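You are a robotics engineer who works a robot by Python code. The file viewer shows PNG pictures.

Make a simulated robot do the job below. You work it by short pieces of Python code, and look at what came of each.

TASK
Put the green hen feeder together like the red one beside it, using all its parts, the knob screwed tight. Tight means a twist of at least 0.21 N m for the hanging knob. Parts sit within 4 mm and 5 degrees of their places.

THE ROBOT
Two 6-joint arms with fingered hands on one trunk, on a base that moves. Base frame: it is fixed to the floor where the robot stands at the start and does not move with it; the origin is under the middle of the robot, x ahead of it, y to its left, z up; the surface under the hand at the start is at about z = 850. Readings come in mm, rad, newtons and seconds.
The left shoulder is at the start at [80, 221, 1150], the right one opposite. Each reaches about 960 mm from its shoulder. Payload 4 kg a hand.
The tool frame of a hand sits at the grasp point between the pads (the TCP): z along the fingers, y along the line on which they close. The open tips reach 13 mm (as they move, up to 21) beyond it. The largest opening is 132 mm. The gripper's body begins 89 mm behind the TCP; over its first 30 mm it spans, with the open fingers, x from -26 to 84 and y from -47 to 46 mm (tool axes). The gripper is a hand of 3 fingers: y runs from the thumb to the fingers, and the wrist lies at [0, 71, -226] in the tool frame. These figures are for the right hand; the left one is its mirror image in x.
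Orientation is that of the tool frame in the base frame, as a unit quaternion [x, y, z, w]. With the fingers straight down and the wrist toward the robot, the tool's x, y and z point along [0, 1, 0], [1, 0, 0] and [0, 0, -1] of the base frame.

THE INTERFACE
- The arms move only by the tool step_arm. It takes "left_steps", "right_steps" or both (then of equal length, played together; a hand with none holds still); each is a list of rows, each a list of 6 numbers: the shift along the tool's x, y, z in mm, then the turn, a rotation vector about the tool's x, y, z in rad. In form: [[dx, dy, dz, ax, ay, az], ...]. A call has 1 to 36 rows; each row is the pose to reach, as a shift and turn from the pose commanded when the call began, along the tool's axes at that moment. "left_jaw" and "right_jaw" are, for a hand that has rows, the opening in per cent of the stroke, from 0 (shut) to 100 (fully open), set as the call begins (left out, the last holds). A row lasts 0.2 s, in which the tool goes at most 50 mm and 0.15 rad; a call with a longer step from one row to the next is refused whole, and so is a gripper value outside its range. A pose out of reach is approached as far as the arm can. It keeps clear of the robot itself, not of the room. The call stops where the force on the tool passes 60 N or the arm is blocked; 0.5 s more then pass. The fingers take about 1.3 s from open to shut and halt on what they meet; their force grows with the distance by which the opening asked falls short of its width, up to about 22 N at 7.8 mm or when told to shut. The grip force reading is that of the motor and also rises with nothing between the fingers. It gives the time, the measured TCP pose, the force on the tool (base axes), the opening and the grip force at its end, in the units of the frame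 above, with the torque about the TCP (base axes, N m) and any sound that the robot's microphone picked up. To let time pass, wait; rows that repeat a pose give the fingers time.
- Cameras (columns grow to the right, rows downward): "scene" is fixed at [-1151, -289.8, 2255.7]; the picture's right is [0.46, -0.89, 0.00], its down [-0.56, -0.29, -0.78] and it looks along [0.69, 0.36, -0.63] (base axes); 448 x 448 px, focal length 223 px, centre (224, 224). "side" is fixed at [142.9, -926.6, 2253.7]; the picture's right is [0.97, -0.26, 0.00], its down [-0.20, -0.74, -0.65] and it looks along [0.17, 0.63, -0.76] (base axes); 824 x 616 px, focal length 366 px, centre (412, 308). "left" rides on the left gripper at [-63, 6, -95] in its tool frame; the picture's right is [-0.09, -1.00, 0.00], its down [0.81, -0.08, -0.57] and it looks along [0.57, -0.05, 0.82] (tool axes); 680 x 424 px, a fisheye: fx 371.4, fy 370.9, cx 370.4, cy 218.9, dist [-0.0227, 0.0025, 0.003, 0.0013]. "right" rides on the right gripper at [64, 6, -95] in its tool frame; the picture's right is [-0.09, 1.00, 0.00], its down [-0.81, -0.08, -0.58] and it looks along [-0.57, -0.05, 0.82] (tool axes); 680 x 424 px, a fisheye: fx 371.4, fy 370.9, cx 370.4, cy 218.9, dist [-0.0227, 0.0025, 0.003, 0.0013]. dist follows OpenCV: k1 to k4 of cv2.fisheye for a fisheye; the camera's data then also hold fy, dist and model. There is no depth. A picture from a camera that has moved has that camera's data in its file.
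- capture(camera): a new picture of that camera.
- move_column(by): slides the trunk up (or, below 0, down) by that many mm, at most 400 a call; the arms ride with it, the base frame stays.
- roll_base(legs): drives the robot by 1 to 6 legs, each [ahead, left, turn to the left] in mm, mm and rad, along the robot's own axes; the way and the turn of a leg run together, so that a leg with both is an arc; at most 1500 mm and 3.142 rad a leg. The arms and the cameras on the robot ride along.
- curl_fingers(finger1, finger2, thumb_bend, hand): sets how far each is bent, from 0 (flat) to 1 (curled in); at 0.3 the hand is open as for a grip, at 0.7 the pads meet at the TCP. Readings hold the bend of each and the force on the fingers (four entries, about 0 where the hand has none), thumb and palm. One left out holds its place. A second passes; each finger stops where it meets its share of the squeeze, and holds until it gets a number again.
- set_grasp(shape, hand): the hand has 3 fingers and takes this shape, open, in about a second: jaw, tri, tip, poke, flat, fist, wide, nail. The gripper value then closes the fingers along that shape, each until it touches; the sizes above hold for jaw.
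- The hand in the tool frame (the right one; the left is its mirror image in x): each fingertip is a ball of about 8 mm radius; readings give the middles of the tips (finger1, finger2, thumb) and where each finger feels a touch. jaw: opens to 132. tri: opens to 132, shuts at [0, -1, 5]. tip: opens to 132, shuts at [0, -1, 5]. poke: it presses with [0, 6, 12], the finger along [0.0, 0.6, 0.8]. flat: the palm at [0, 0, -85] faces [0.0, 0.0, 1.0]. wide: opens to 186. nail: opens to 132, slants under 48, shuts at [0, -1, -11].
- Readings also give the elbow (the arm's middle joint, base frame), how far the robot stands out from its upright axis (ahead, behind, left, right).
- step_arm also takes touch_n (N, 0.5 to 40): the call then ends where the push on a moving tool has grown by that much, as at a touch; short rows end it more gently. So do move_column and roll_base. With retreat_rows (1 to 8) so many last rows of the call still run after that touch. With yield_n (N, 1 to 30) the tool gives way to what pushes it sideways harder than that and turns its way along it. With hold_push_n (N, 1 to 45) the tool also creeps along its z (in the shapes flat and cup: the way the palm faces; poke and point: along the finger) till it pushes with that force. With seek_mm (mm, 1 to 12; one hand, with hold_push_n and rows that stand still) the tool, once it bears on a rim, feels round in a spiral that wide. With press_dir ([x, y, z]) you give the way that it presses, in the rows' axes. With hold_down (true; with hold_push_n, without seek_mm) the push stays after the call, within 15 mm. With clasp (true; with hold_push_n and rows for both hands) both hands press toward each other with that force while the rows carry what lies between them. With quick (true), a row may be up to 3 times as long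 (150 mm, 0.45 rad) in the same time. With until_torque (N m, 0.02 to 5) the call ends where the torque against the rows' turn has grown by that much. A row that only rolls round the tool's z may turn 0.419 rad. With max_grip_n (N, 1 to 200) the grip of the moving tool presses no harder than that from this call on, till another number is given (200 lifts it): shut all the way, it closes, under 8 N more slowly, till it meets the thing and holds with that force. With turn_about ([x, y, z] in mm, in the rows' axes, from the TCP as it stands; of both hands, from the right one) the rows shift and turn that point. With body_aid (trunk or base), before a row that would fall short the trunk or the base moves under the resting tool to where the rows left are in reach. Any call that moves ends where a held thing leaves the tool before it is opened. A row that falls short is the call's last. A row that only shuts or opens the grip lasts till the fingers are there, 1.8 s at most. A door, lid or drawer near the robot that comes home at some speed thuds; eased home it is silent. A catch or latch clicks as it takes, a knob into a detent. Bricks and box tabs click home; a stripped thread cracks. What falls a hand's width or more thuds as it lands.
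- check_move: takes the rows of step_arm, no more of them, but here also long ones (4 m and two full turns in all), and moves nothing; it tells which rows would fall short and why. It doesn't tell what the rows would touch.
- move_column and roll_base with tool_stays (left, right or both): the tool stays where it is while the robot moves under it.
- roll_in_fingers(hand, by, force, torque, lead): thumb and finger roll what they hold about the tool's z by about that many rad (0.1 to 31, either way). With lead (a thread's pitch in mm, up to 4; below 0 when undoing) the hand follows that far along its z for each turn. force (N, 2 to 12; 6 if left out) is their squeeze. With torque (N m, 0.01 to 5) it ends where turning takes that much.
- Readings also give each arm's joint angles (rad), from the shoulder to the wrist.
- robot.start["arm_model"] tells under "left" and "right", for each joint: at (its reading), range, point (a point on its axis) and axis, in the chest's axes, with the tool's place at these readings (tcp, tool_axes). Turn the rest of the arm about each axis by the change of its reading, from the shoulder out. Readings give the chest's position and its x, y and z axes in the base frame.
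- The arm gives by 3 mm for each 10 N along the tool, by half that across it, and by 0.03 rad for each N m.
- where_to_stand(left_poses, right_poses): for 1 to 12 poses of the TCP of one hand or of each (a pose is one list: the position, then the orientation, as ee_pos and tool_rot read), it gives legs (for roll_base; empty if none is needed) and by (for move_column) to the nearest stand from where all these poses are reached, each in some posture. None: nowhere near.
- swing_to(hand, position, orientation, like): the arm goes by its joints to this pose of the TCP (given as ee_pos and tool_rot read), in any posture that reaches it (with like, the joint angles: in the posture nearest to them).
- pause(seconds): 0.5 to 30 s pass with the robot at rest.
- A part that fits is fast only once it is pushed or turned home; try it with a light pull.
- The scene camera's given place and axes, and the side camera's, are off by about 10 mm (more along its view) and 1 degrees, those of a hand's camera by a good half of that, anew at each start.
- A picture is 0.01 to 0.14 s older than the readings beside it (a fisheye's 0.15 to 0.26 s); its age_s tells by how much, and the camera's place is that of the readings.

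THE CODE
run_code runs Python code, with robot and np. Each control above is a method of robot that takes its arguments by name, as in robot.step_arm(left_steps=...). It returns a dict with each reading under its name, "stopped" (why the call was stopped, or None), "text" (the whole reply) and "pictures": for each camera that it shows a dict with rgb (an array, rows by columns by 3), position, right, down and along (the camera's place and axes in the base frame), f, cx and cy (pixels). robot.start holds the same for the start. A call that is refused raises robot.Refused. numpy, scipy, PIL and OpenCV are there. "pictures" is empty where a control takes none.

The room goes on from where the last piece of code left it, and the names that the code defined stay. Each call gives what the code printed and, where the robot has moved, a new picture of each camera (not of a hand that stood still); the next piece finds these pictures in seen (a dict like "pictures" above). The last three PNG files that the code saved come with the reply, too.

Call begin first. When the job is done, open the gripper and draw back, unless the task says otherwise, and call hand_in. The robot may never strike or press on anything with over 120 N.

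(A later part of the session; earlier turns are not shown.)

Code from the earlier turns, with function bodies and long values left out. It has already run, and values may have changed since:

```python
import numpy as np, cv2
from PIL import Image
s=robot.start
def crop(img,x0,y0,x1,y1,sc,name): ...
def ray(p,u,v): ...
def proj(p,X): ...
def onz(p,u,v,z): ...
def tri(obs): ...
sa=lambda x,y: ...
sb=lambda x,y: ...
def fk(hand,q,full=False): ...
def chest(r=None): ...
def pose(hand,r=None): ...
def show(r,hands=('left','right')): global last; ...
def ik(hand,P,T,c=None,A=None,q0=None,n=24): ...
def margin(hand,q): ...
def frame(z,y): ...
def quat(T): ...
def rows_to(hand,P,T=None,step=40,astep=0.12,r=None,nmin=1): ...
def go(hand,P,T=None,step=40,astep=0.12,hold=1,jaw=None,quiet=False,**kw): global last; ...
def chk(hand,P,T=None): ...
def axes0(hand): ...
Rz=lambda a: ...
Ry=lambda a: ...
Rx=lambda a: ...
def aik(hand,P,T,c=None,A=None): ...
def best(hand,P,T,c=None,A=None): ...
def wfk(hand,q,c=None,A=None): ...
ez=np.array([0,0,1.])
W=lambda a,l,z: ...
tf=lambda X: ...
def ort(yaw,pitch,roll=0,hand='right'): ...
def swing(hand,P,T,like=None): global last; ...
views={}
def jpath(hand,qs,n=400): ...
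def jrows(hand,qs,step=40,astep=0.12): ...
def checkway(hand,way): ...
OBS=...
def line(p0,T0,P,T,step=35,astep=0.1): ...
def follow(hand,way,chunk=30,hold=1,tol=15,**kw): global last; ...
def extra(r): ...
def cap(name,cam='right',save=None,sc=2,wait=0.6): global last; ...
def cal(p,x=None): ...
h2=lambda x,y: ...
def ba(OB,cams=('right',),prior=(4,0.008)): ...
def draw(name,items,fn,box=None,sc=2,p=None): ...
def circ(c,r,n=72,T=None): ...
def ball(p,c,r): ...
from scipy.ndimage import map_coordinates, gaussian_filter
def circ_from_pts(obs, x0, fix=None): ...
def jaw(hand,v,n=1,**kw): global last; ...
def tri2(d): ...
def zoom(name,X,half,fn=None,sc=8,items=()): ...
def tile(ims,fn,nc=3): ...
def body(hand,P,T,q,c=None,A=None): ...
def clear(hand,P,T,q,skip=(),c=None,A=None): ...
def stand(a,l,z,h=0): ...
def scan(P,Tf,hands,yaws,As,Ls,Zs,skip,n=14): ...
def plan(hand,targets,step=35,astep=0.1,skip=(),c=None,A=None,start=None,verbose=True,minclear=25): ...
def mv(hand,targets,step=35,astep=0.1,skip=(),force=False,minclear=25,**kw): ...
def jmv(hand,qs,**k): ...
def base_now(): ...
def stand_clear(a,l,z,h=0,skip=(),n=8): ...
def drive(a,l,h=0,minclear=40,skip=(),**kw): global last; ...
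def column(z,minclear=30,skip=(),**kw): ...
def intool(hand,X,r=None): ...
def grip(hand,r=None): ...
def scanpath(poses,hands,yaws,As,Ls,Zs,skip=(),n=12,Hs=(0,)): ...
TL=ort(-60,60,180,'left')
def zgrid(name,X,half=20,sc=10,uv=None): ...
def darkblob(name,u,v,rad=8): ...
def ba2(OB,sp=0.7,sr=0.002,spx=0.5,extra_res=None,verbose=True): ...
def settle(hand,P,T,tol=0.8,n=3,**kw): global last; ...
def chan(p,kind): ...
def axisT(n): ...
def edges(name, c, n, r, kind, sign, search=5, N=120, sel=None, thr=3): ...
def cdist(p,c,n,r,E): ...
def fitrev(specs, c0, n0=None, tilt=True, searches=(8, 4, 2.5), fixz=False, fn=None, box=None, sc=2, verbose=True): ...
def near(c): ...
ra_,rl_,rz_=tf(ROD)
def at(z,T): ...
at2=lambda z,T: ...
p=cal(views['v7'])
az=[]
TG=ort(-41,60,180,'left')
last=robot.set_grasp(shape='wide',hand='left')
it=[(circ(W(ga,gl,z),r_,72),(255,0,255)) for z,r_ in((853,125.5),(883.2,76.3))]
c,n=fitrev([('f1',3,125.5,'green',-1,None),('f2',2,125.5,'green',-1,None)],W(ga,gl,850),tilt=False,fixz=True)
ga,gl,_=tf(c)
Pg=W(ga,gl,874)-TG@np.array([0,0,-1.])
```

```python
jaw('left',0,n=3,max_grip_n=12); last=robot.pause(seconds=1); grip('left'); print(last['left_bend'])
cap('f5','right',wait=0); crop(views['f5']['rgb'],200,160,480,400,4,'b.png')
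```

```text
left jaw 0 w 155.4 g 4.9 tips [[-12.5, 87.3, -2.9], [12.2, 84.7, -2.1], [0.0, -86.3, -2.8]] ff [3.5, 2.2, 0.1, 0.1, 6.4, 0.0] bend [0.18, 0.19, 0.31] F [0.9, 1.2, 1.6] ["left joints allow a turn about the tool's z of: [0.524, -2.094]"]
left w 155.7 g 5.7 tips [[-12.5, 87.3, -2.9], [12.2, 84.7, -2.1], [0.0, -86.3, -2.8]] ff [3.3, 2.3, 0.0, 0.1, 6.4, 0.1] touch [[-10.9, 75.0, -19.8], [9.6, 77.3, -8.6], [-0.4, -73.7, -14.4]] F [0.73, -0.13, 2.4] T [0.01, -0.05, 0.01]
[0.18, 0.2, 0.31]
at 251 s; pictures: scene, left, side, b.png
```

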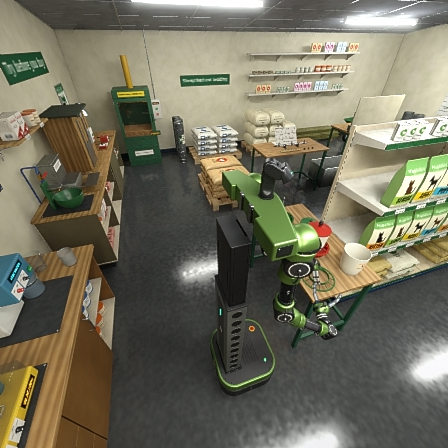

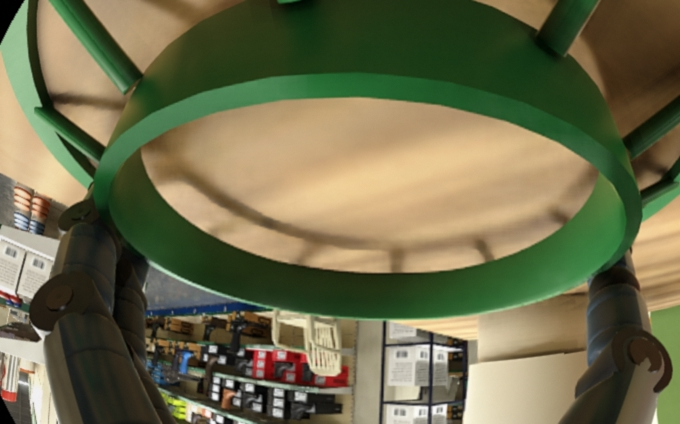

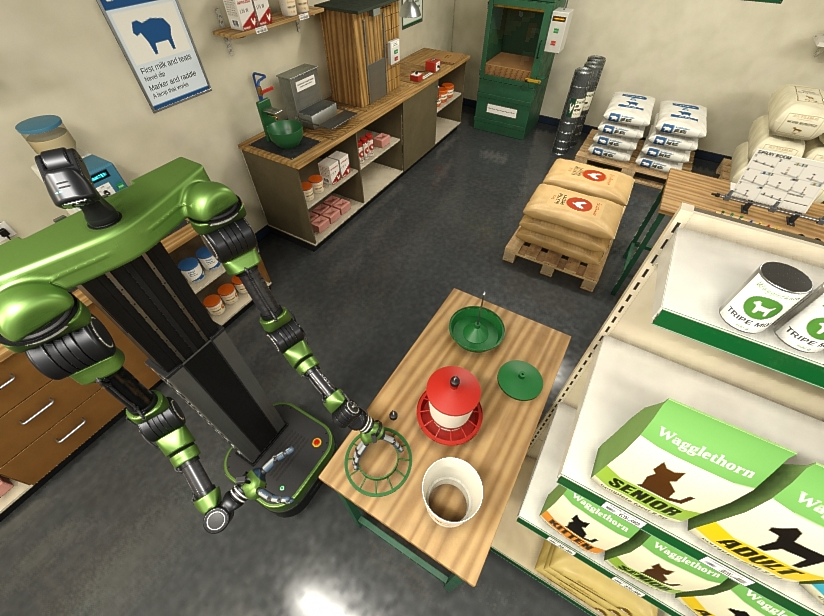

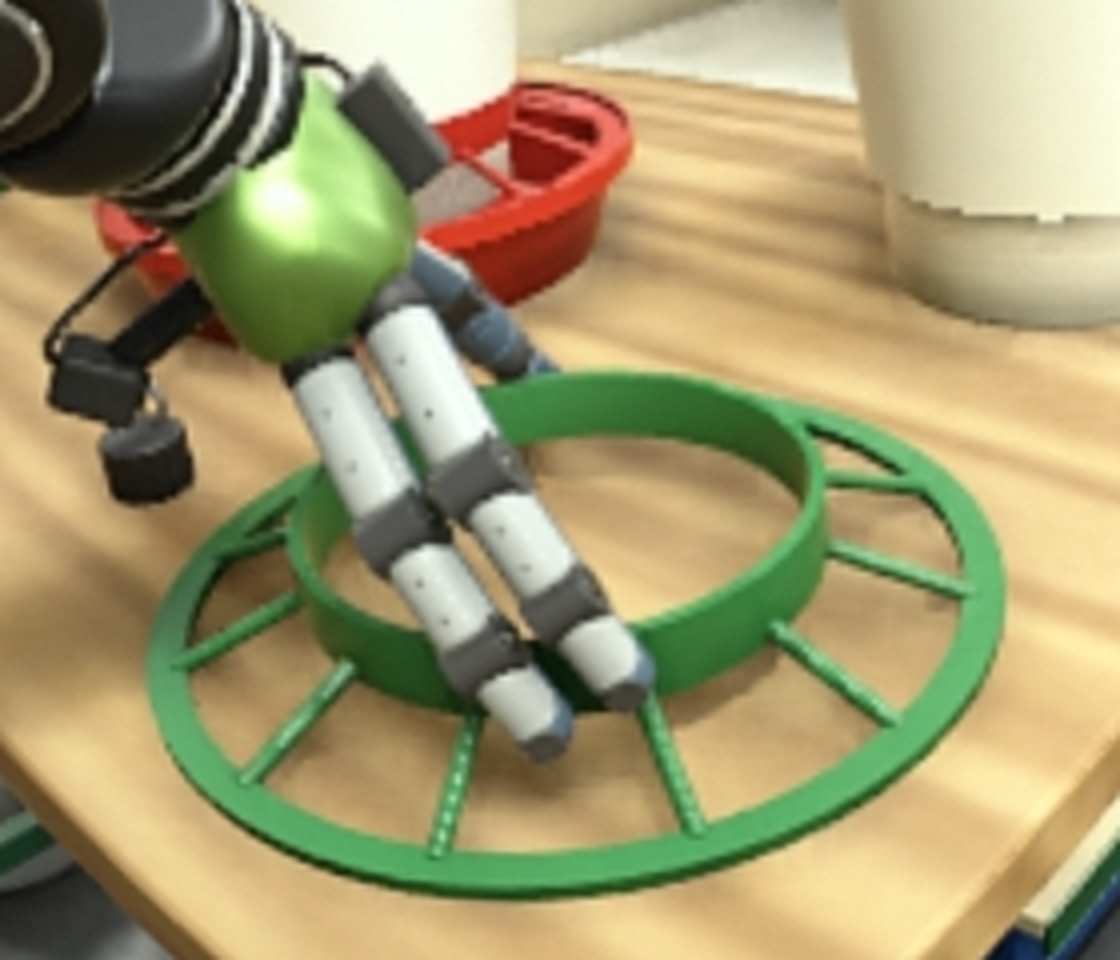

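```python
jaw('left',90,n=2)
TG=ort(-44,60,180,'left')
Pg=W(ga,gl,874)-TG@np.array([0,0,-1.-5])
r=mv('left',[(Pg,TG)],step=2,astep=0.02,skip=('ring',),minclear=10,touch_n=3); settle('left',Pg,TG,n=1); grip('left')
jaw('left',0,n=3,max_grip_n=14); last=robot.pause(seconds=1); grip('left')
P,_=pose('left'); mv('left',[(P+ez*15,TG)],step=5,skip=('ring',),minclear=10)
cap('f6','left'); grip('left'); last=robot.pause(seconds=8); grip('left'); cap('f7','left',wait=0)
cap('f8','right',wait=0); crop(views['f8']['rgb'],200,140,480,380,4,'b.png')
Image.fromarray(np.vstack([views['f6']['rgb'],views['f7']['rgb']])).save('a.png')
```

```text
left jaw 90 w 165.1 g 0.1 tips [[-12.2, 91.4, -7.3], [12.2, 92.1, -5.6], [-0.6, -92.7, -7.0]] ff [0.0, 0.0, 0.1, 0.1, 0.0, 0.1] bend [0.14, 0.13, 0.31] F [-0.1, 0.2, -0.1] ["left joints allow a turn about the tool's z of: [0.524, -2.094]"]
plan left n 3 ok True margin 0.87 jump 0.03 clear (41, 'cam', 'table') q [-0.24  0.27  0.    0.91 -0.79 -0.54 -1.35]
t 253.4 stopped None base [-372.5, -63.6, -0.794] chest z 1578.4
  left [140.3, -458.1, 869.6] [0.686, -0.681, 0.184, 0.182] F [-0.1, 0.4, 0.0] T [0.01, -0.02, -0.02] w 164.8 g 0.0 q [-0.239, 0.269, 0.0, 0.925, -0.768, -0.548, -1.37]
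settle err [ 0.33 -0.34 -0.1 ] [ 0.01 -0.02  0.09]
left w 164.8 g 0.0 tips [[-12.2, 91.4, -7.3], [12.2, 92.1, -5.6], [-0.6, -92.7, -7.0]] ff [0.1, 0.1, 0.0, 0.0, 0.0, 0.0] touch None F [-0.26, -0.11, -0.31] T [0.0, -0.01, -0.01]
left jaw 0 w 161.0 g 14.2 tips [[-11.6, 88.1, -3.9], [11.5, 85.9, -3.0], [0.1, -87.5, -3.4]] ff [8.0, 7.2, 0.0, 0.0, 14.4, 0.0] bend [0.18, 0.19, 0.32] F [0.3, 0.7, 3.4] ["left joints allow a turn about the tool's z of: [0.524, -1.745]"]
left w 161.0 g 13.7 tips [[-11.6, 88.1, -3.9], [11.5, 85.9, -3.0], [0.2, -86.3, -2.9]] ff [8.1, 7.1, 0.0, 0.0, 14.3, 0.0] touch [[-10.3, 76.8, -25.4], [10.9, 77.3, -12.1], [-1.7, -72.3, -18.9]] F [0.11, 0.63, 3.53] T [0.05, -0.05, -0.02]
plan left n 3 ok True margin 0.90 jump 0.03 clear (47, 'cam', 'table') q [-0.24  0.25  0.    1.   -0.72 -0.59 -1.43]
t 258.9 stopped None base [-372.5, -63.6, -0.794] chest z 1578.4
  left [139.9, -459.2, 884.7] [0.689, -0.677, 0.182, 0.183] F [0.8, 0.3, -1.2] T [0.0, -0.01, -0.02] w 159.7 g 13.9 q [-0.241, 0.244, 0.0, 1.009, -0.705, -0.599, -1.435]
left w 159.7 g 14.2 tips [[-12.9, 85.9, -3.2], [11.8, 83.4, -1.7], [-0.1, -83.4, -2.0]] ff [5.3, 5.9, 0.0, 0.0, 10.7, 0.0] touch [[-11.0, 75.1, -21.7], [11.4, 76.6, -9.9], [-0.6, -73.2, -14.3]] F [-0.07, 0.22, -0.5] T [0.0, -0.05, -0.03]
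left w 160.4 g 14.1 tips [[-12.5, 85.0, -3.3], [11.8, 83.4, -1.7], [-0.1, -83.4, -2.0]] ff [4.9, 6.4, 0.1, 0.0, 10.8, 0.0] touch [[-10.6, 74.8, -21.8], [10.7, 77.3, -10.3], [-0.6, -73.1, -13.9]] F [-0.06, 0.12, -0.52] T [-0.06, -0.02, 0.01]
at 268 s; pictures: scene, left, side, b.png, a.png
```

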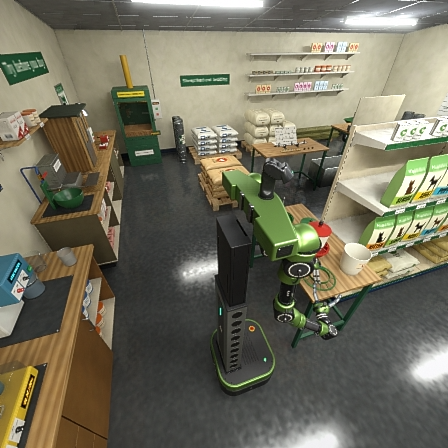

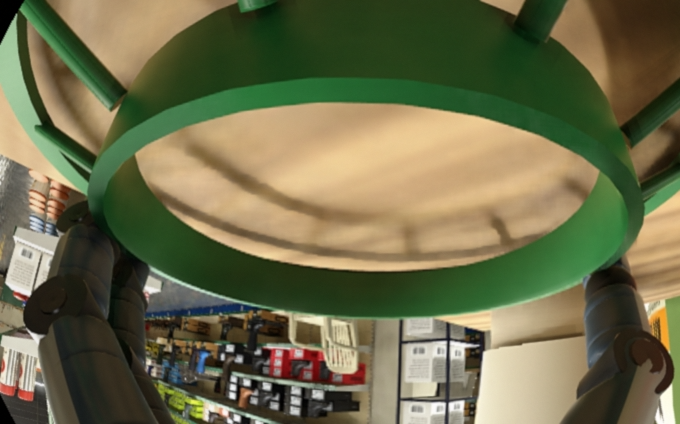

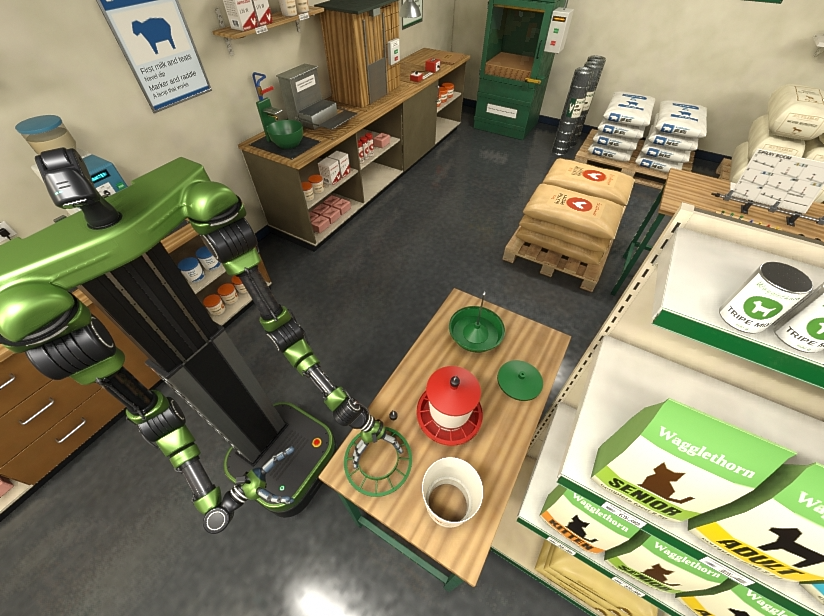

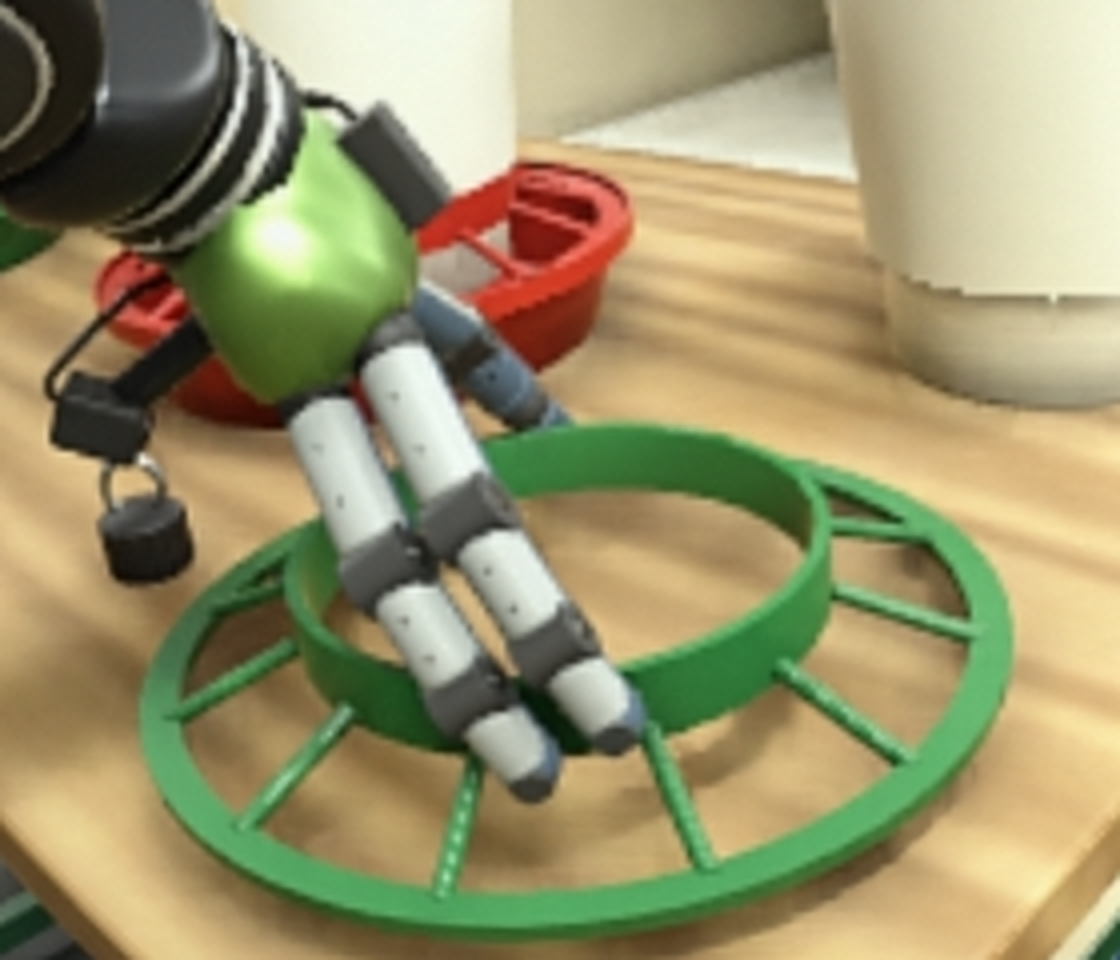

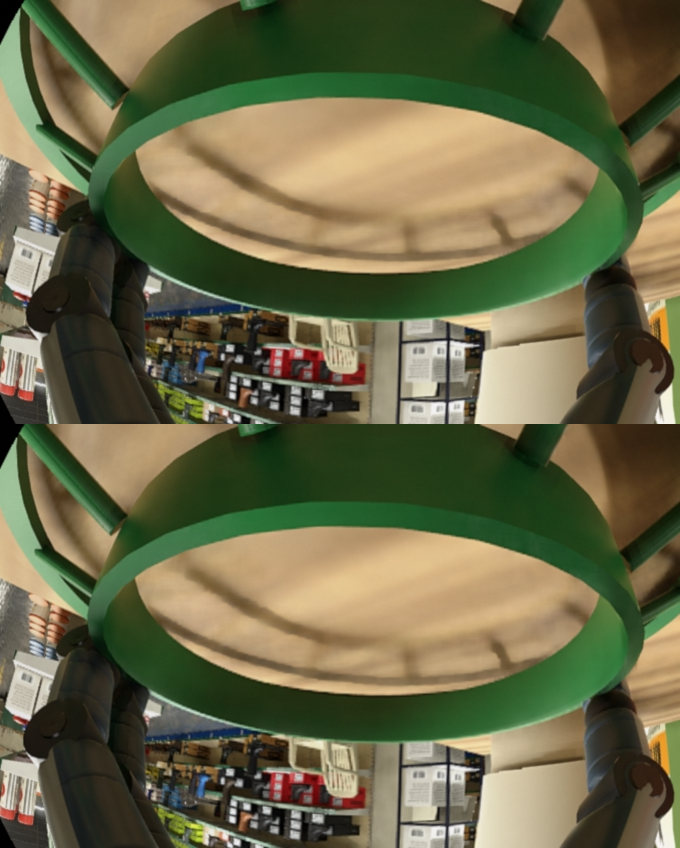

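```python
del OBS['ring']
P,_=pose('left'); a0,l0,_=tf(P)
mv('left',[(W(a0-5,l0,960),TG),(W(400,l0,1220),TG)],step=22,minclear=10); grip('left')
drive(-215,408); grip('left')
drive(-127,408,skip=('rod',)); grip('left')
cap('g1','left'); cap('g2','right',wait=0,save='a.png')
```

```text
plan left n 16 ok True margin 0.51 jump 0.09 clear (76, 'cam', 'table') q [-0.25  0.25  0.    2.01 -0.38 -1.49 -2.02]
t 271.5 stopped None base [-372.5, -63.6, -0.794] chest z 1578.4
  left [121.4, -438.8, 1219.7] [0.684, -0.68, 0.186, 0.185] F [0.7, -0.6, -0.3] T [0.0, 0.01, 0.04] w 160.4 g 14.4 q [-0.253, 0.239, 0.0, 2.035, -0.377, -1.496, -2.018]
left w 160.4 g 14.4 tips [[-12.3, 85.7, -2.9], [11.9, 84.3, -0.9], [-0.1, -83.4, -2.0]] ff [3.9, 7.5, 0.0, 0.0, 10.8, 0.0] touch [[-10.8, 75.3, -22.1], [10.9, 77.3, -9.7], [-1.2, -73.2, -14.3]] F [0.7, -0.6, -0.3] T [0.0, 0.01, 0.04]
{'left': ((190, 'cam', 'rod'), array([ 392.,  497., 1223.])), 'right': ((150, 'fore', 'table'), array([ 253.,  273., 1062.]))}
t 275.3 stopped None base [137.4, 441.7, -0.787] chest z 1578.2
  left [635.2, 73.1, 1220.4] [0.688, -0.677, 0.187, 0.184] F [-0.6, -0.2, -1.2] T [0.01, 0.01, -0.04] w 160.4 g 14.3 q [-0.253, 0.241, 0.0, 2.033, -0.379, -1.497, -2.018]
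  right [375.9, 13.5, 1059.3] [0.609, -0.024, 0.792, 0.034] F [-0.7, 0.3, 0.1] T [0.0, -0.01, 0.0] w 131.5 g 0.1 q [0.384, -0.075, 0.0, 1.136, 1.639, -1.866, -0.649]
(array([-218.69,  407.62]), 0.007000000000000006) []
left w 160.4 g 14.3 tips [[-12.3, 85.7, -2.9], [11.9, 84.3, -0.9], [-0.1, -83.4, -2.0]] ff [3.9, 7.5, 0.0, 0.1, 10.8, 0.0] touch [[-10.5, 75.1, -22.4], [11.4, 76.8, -10.2], [-0.1, -72.3, -13.7]] F [-0.6, -0.2, -1.2] T [0.01, 0.01, -0.04]
{'left': ((342, 'cam', 'pan'), array([ 481.,  497., 1223.])), 'right': ((104, 'fore', 'table'), array([ 341.,  273., 1062.]))}
t 277.4 stopped None base [201.2, 377.9, -0.782] chest z 1578.7
  left [696.2, 5.8, 1221.1] [0.688, -0.677, 0.188, 0.182] F [0.5, -1.0, 0.2] T [-0.02, -0.03, -0.01] w 160.4 g 13.9 q [-0.255, 0.239, 0.0, 2.037, -0.38, -1.499, -2.019]
  right [438.0, -53.0, 1060.9] [0.608, -0.024, 0.793, 0.034] F [0.7, 1.2, 0.0] T [0.01, -0.03, 0.0] w 131.5 g 0.0 q [0.386, -0.077, 0.0, 1.14, 1.639, -1.868, -0.648]
(array([-128.46,  408.4 ]), 0.01200000000000001) []
left w 160.4 g 13.9 tips [[-12.3, 85.7, -2.9], [11.9, 84.3, -0.9], [-0.1, -83.4, -2.0]] ff [3.9, 7.4, 0.0, 0.1, 10.8, 0.0] touch [[-10.8, 75.3, -22.5], [11.5, 76.6, -10.1], [-1.9, -73.8, -14.4]] F [0.5, -1.0, 0.2] T [-0.02, -0.03, -0.01]
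at 278 s; pictures: scene, right, left, side, a.png
```

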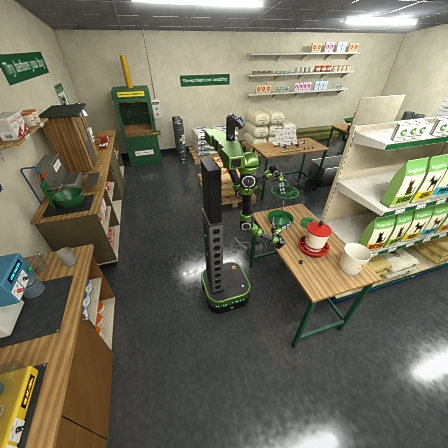

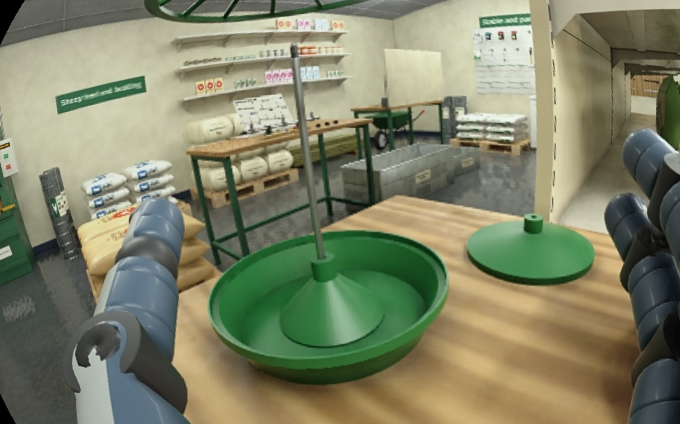

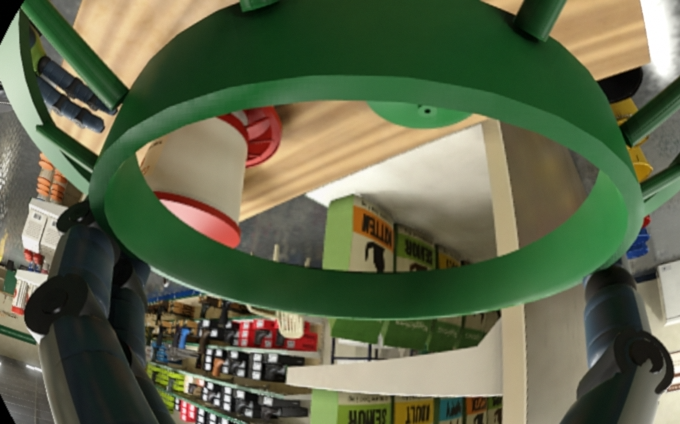

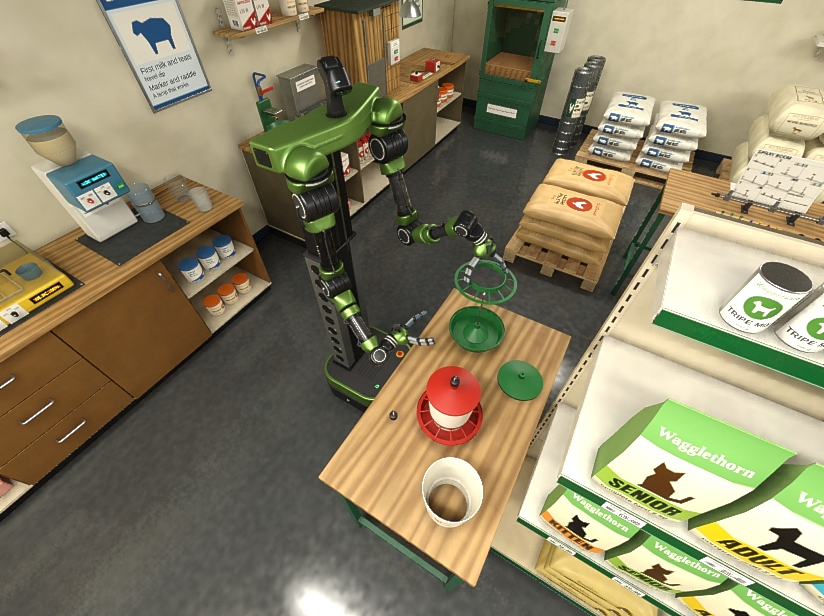

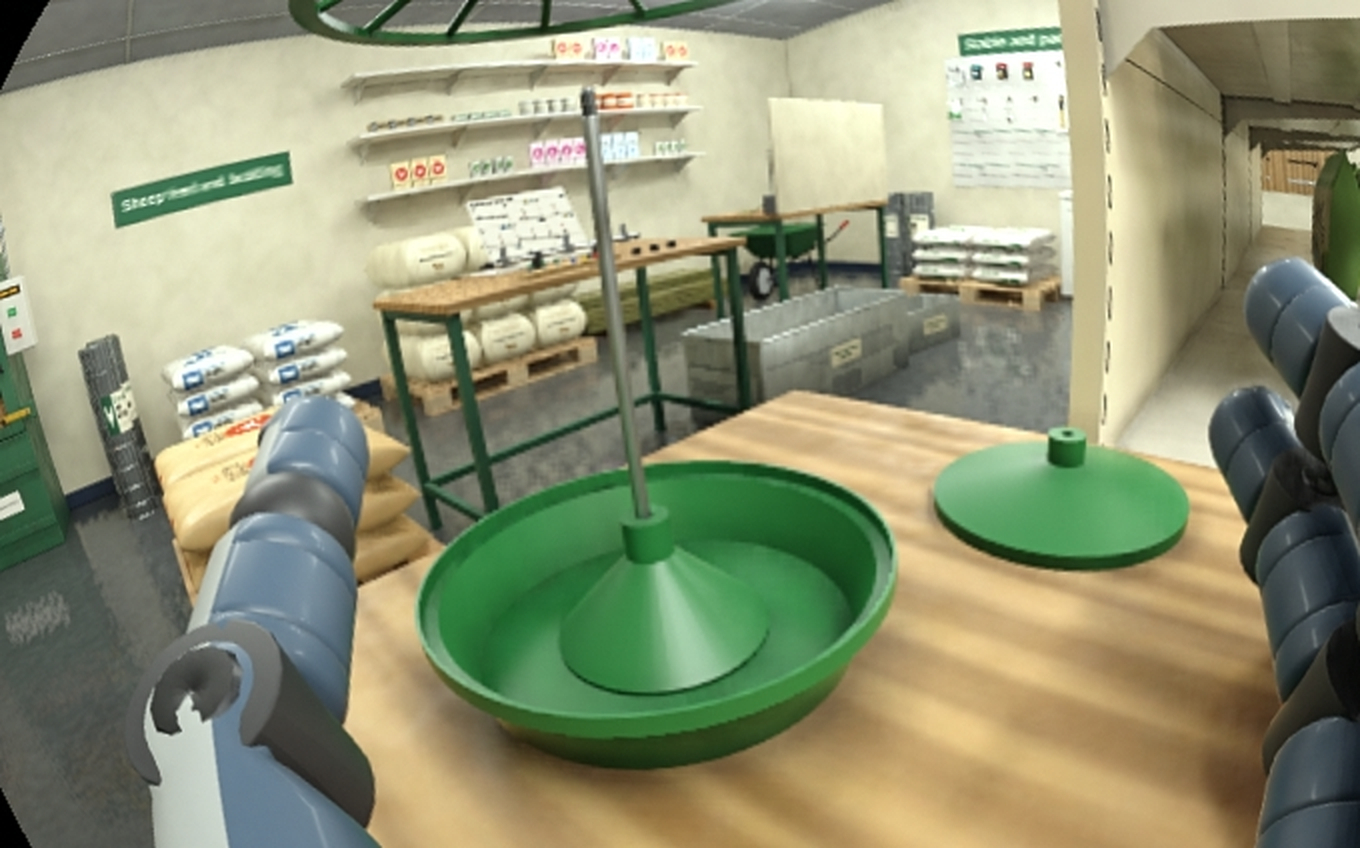

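```python
P,T_=pose('left'); c0=P+T_@np.array([0,0,-6.])-ez*28
def ringspecs(v):
    return [(v,33.2,76.3,'green',-1,lambda X,U,p:U[1]>280),(v,33.2,71.7,'green',1,lambda X,U,p:U[1]<150),(v,13,71.7,'green',1,lambda X,U,p:U[1]>215)]
c,n=fitrev(ringspecs('f7'),views['f7']['tool'][0]+views['f7']['tool'][1]@np.array([0,0,-6.])-ez*28,searches=(20,10,5,3),fn='a.png',sc=1.5)
Pf,Tf=views['f7']['tool']; c_t=Tf.T@(c-Pf); n_t=Tf.T@n; print(c_t,n_t)
L=W(ra_,rl_,0)
def ringat(z,T,da=0): return W(ra_,rl_,z)-T@c_t-da*np.array([T[0,2],T[1,2],0])/np.hypot(T[0,2],T[1,2])
r=mv('left',[(ringat(1150,TG,10),TG),(ringat(935,TG,10),TG)],step=15,minclear=10,skip=('pan',)); grip('left')
cap('g3','left'); cap('g4','right',wait=0,save='b.png')
```

```text
fit c [ 423.99 -223.02  861.14] tilt deg (a,l) [1.37 0.42] n [44, 18, 58] med res 0.54
[-12.15   1.6   20.08] [ 0.51 -0.02 -0.86]
plan left n 19 ok True margin 0.55 jump 0.05 clear (30, 'palm', 'rod') q [-0.24  0.1   0.    1.42 -0.52 -0.8  -1.69]
t 282.8 stopped None base [201.2, 377.9, -0.782] chest z 1577.9
  left [701.6, 10.4, 959.6] [0.686, -0.68, 0.184, 0.183] F [0.1, 0.4, -0.4] T [0.04, 0.01, -0.02] w 160.4 g 13.7 q [-0.239, 0.089, 0.0, 1.44, -0.511, -0.812, -1.696]
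left w 160.4 g 13.7 tips [[-12.3, 85.7, -2.9], [11.9, 84.3, -0.9], [-0.1, -83.4, -2.0]] ff [3.9, 7.4, 0.1, 0.0, 10.6, 0.0] touch [[-11.2, 73.8, -22.2], [11.3, 77.0, -9.3], [-1.4, -73.8, -13.9]] F [0.1, 0.4, -0.4] T [0.04, 0.01, -0.02]
at 283 s; pictures: scene, left, side, a.png, b.png
```

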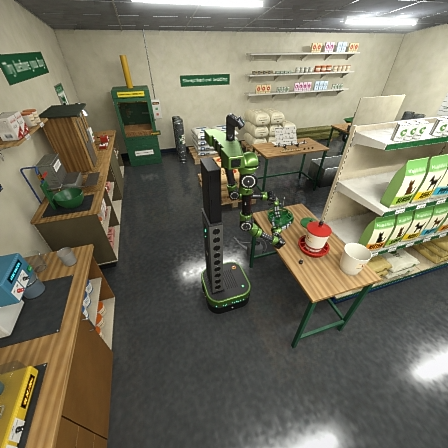

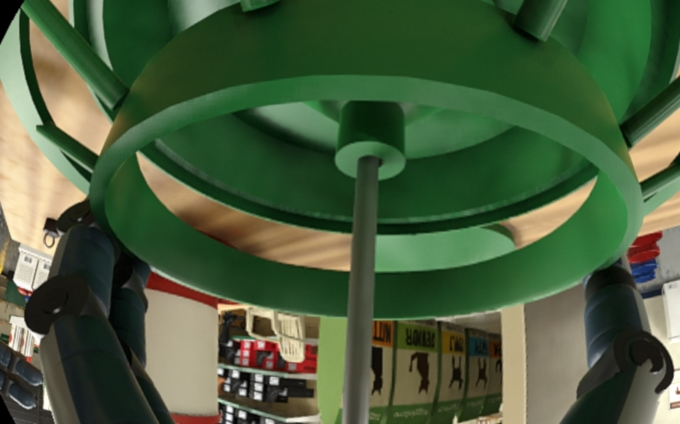

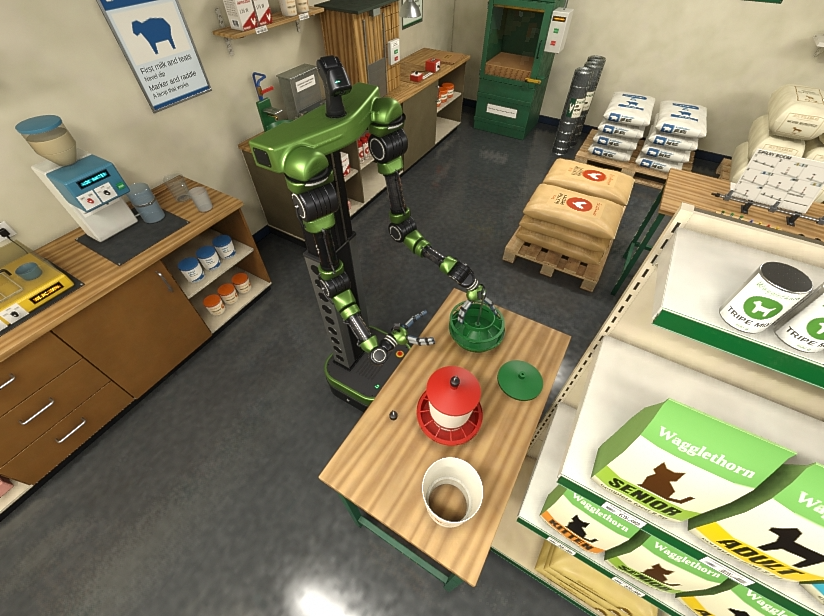

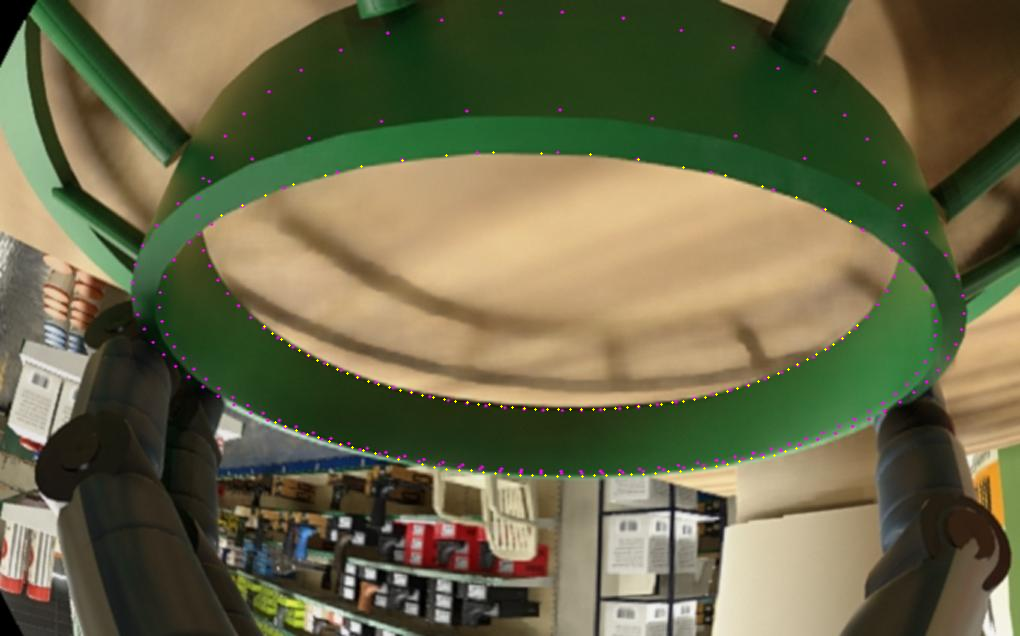

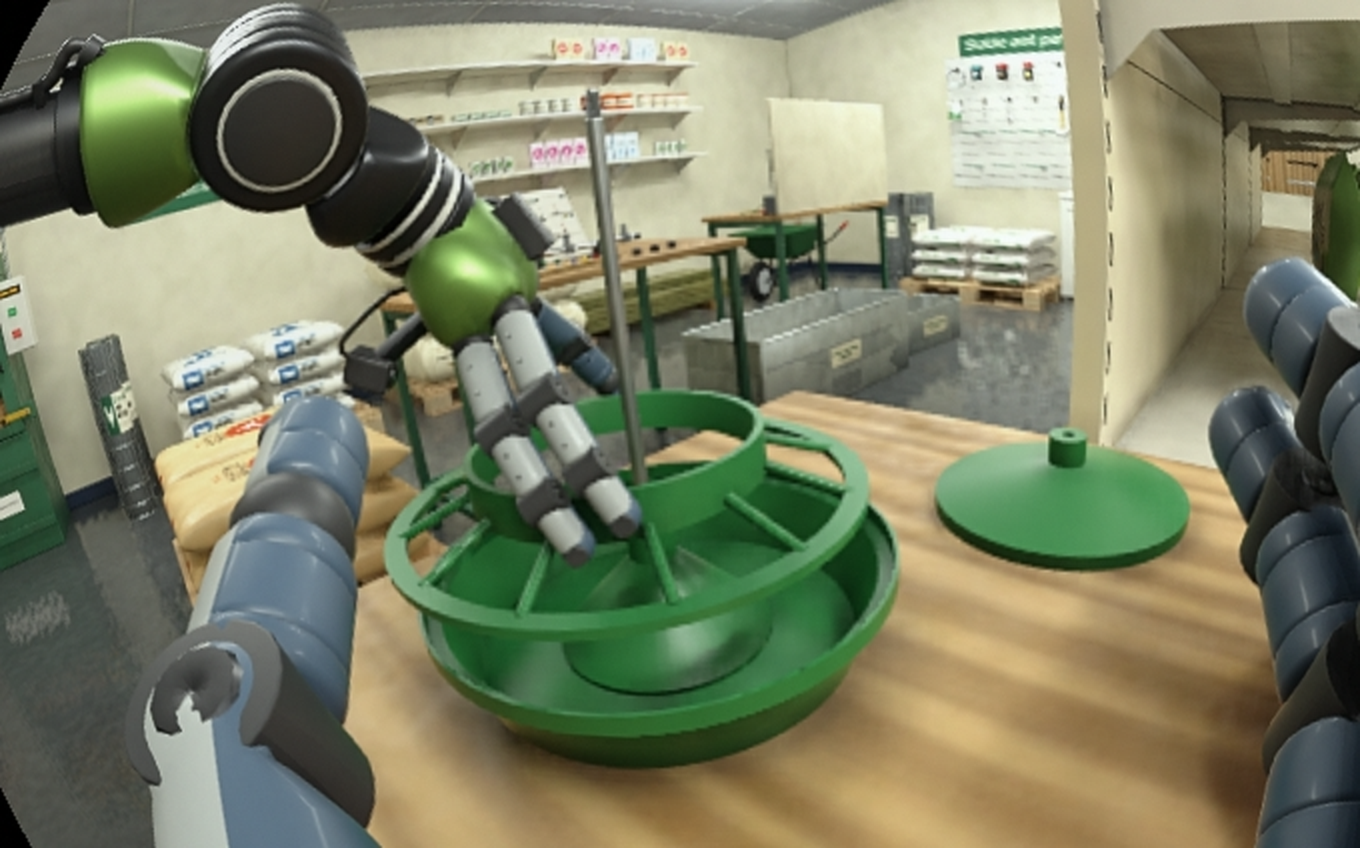

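```python
P,T_=pose('left'); c0=P+T_@c_t; n0=T_@n_t
sp=[('g3',33.2,76.3,'green',-1,lambda X,U,p:U[1]>280 or U[0]>635),('g3',33.2,71.7,'lum',0,lambda X,U,p:U[1]<150),('g3',13,71.7,'green',1,lambda X,U,p:U[1]>225 and (U[0]<300 or U[0]>530)),
    ('g4',4,125.5,'green',-1,lambda X,U,p:(U[0]<215 and U[1]<295) or (U[0]>395 and U[1]<240)),('g4',33.2,76.3,'green',-1,lambda X,U,p:U[1]<205 and U[0]>325)]
cR,nR=fitrev(sp,c0,n0,searches=(5,3,2),fn='a.png',sc=1.5); print('model',tf(c0))
sp=[('g2',48.5,128.5,'green',-1,lambda X,U,p:(U[1]<300 and not 295<U[0]<330))]
cP,_=fitrev(sp,W(ra_,rl_,850),tilt=False,searches=(5,3,2),fixz=True)
sp=[('e2',48.5,128.5,'green',-1,lambda X,U,p:(U[1]<290 and not 295<U[0]<340)),('e1',48.5,128.5,'green',-1,lambda X,U,p:U[0]<400 or U[0]>520),('w3',48.5,128.5,'green',-1,None)]
fitrev(sp,W(ra_,rl_,850),tilt=False,searches=(5,3,2))
def rodmarks(c,z0=925,z1=1135,p=None):
    d=np.cross(ez,c-p['position']); d/=np.linalg.norm(d)
    return np.array([[c[0],c[1],z]+d*s_ for z in np.arange(z0,z1,8.) for s_ in(-4,4)])
draw('g3',[(rodmarks(W(ra_,rl_,0),p=cal(views['g3'])),(255,255,0))],'b.png',box=(280,100,460,424),sc=4)
draw('g4',[(rodmarks(W(ra_,rl_,0),p=cal(views['g4'])),(255,255,0)),(circ(W(ra_,rl_,898.5),128.5,120),(255,0,255))],'c.png',box=(180,30,480,400),sc=3.5)
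```

```text
fit c [484.01 506.43 936.07] tilt deg (a,l) [ 0.13 -0.26] n [37, 9, 16, 36, 11] med res 0.61
model [482.89 506.3  935.83]
fit c [491.77 502.37 850.  ] tilt deg (a,l) [0. 0.] n [61] med res 0.18
fit c [490.9  498.47 849.97] tilt deg (a,l) [0. 0.] n [57, 45, 118] med res 0.35
at 283 s; pictures: a.png, b.png, c.png
```

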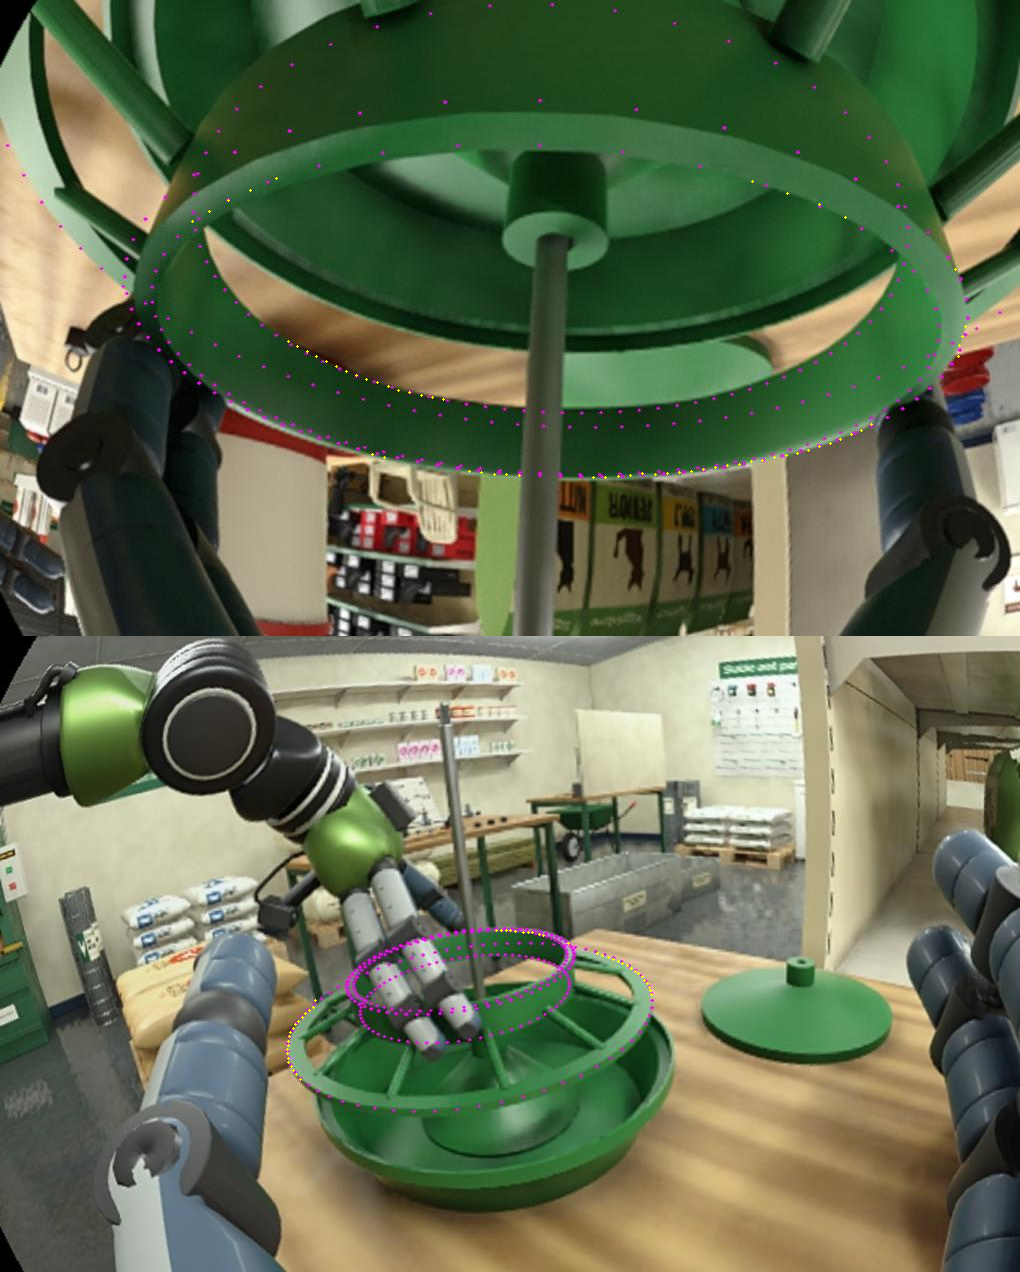

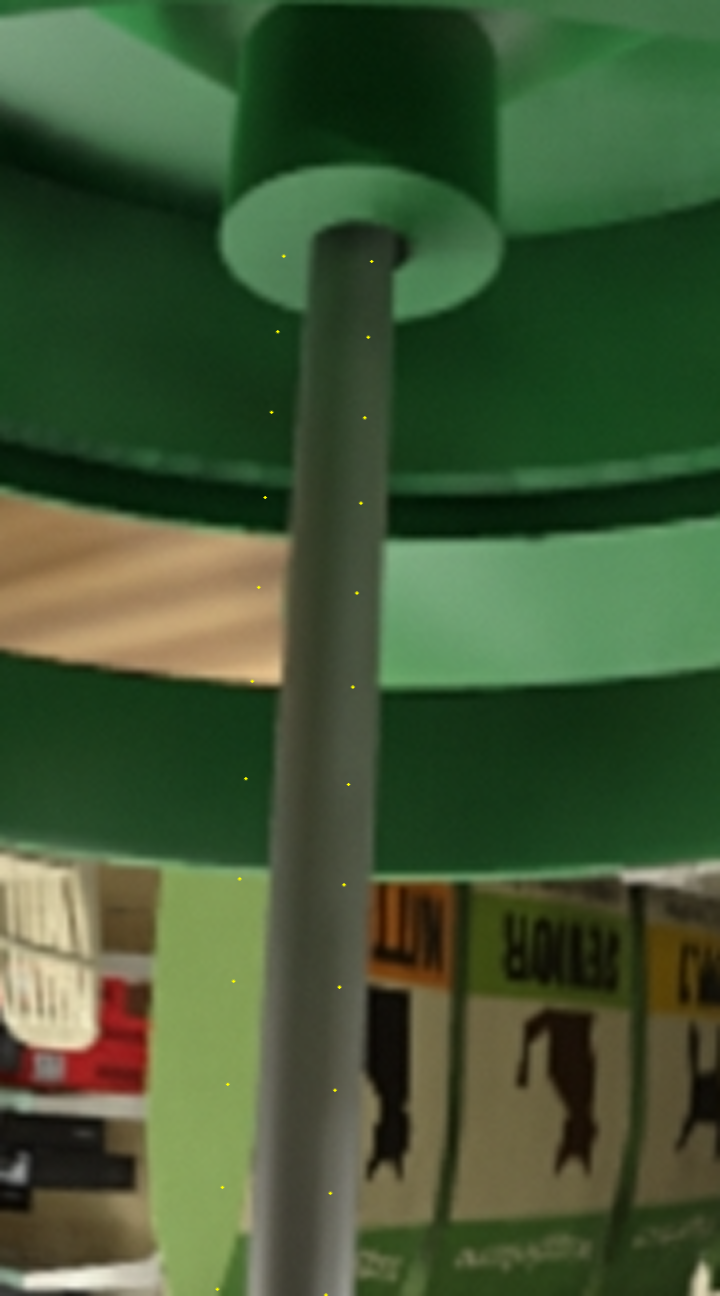

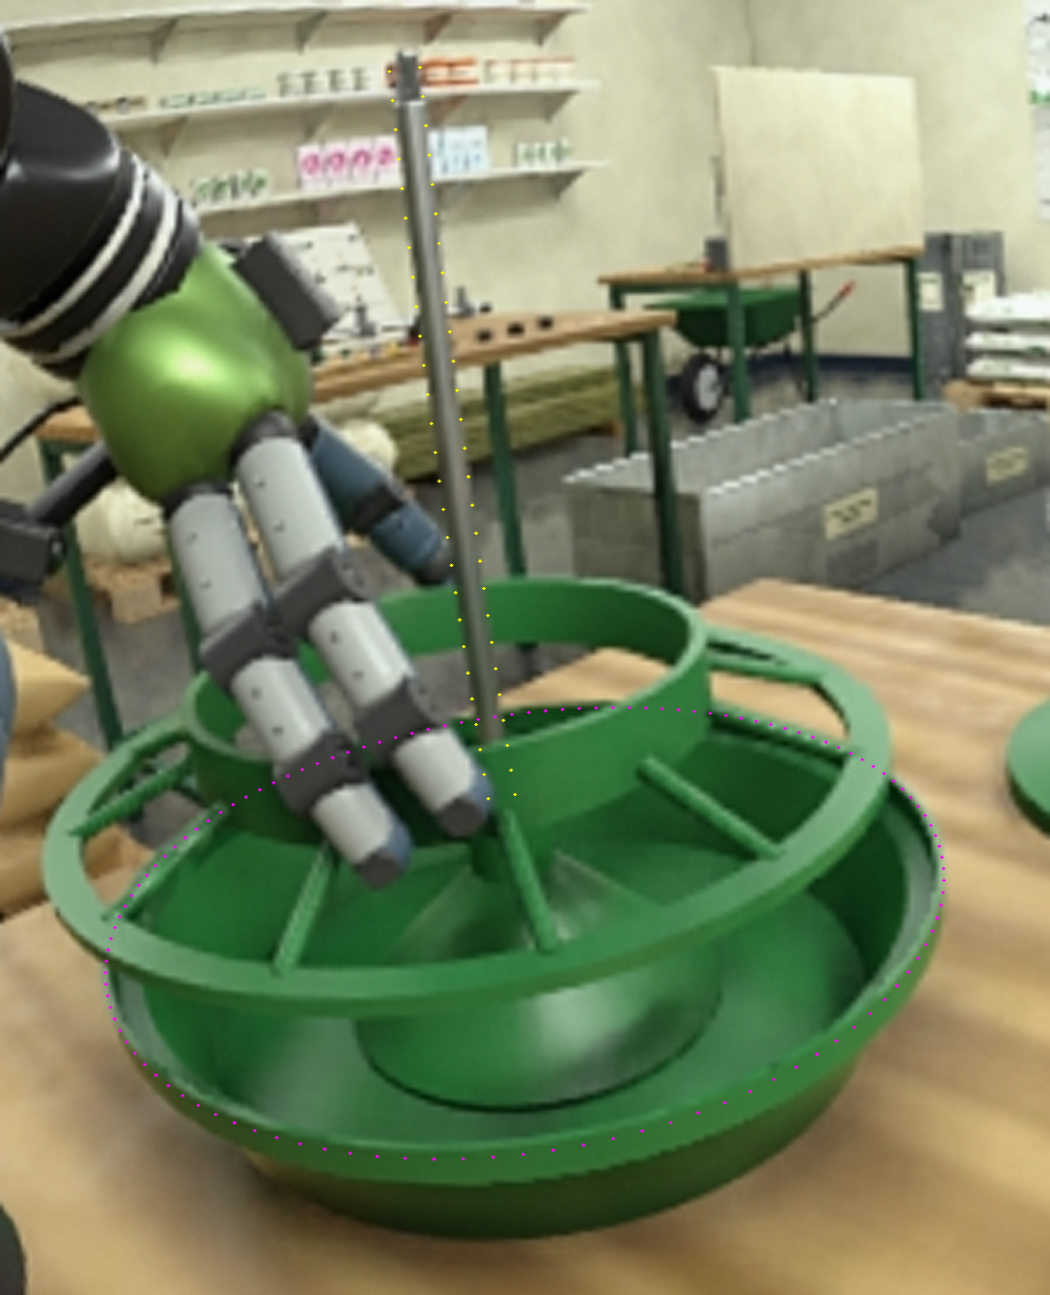

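```python
def rodlat(v,c,zs,half=14,kind='green'):
    # lateral offset (mm) of the grey rod from the vertical line through c, by symmetry of the profile
    p=cal(views[v]); I=chan(views[v],kind); d=np.cross(ez,c-p['position']); d/=np.linalg.norm(d); out=[]
    sg=np.arange(-half,half+.01,0.1)
    for z in zs:
        U=proj(p,np.array([c[0],c[1],z])+sg[:,None]*d); val=map_coordinates(I,[U[:,1],U[:,0]],order=3,prefilter=False); g=np.abs(np.gradient(val))
        sc=np.sqrt(g[:-80]*g[80:]); k=np.argmax(sc); out.append(sg[k+40])
    return np.array(out),d
P,T_=pose('left')
Pn=P+W(8.8,-7.2,-29)
mv('left',[(P+W(8.8,-7.2,-10),TG),(Pn,TG)],step=5,minclear=10,skip=('pan',),hold=3)
cap('g5','left'); cap('g6','right',wait=0)
def ringfit(vl,vr,c0,fn=None):
    sp=[(vl,33.2,76.3,'green',-1,lambda X,U,p:U[1]>280 or U[0]>635),(vl,33.2,71.7,'lum',0,lambda X,U,p:U[1]<150),
    (vr,33.2,76.3,'lum',0,lambda X,U,p:U[0]>335),(vr,4,125.5,'lum',0,lambda X,U,p:True)]
    return fitrev(sp,c0,ez,searches=(3,2,1.5),fn=fn,sc=1.5)
cR2,nR2=ringfit('g5','g6',cR+pose('left')[0]-P,'a.png')
for v,zs in (('g5',np.arange(930,985,6)),('g6',np.arange(945,1000,6))):
    o,d=rodlat(v,cR2,zs); print(v,o,tf(d))
crop(views['g6']['rgb'],190,190,470,400,4.5,'b.png')
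```

```text
plan left n 8 ok True margin 1.15 jump 0.03 clear (21, 'palm', 'rod') q [-0.25  0.14  0.    1.29 -0.58 -0.73 -1.61]
t 285.9 stopped None base [201.2, 377.9, -0.782] chest z 1577.9
  left [701.6, -2.6, 930.0] [0.686, -0.68, 0.184, 0.183] F [0.8, 0.0, -0.5] T [0.04, 0.0, 0.02] w 160.4 g 13.8 q [-0.253, 0.134, 0.0, 1.297, -0.574, -0.735, -1.607]
fit c [492.08 498.18 907.24] tilt deg (a,l) [0.71 0.61] n [13, 5, 26, 74] med res 0.2
g5 [ 0.3  0.4  0.6  0.5  0.6  0.7 -7.4 -7.3 -7.3  0.4] [0.67 0.74 0.  ]
g6 [ 0.5  6.9  7.3 -0.7 -1.6  7.2  8.2 -7.5 -8.2 -7.1] [-0.79  0.61  0.  ]
at 287 s; pictures: scene, left, side, a.png, b.png
```

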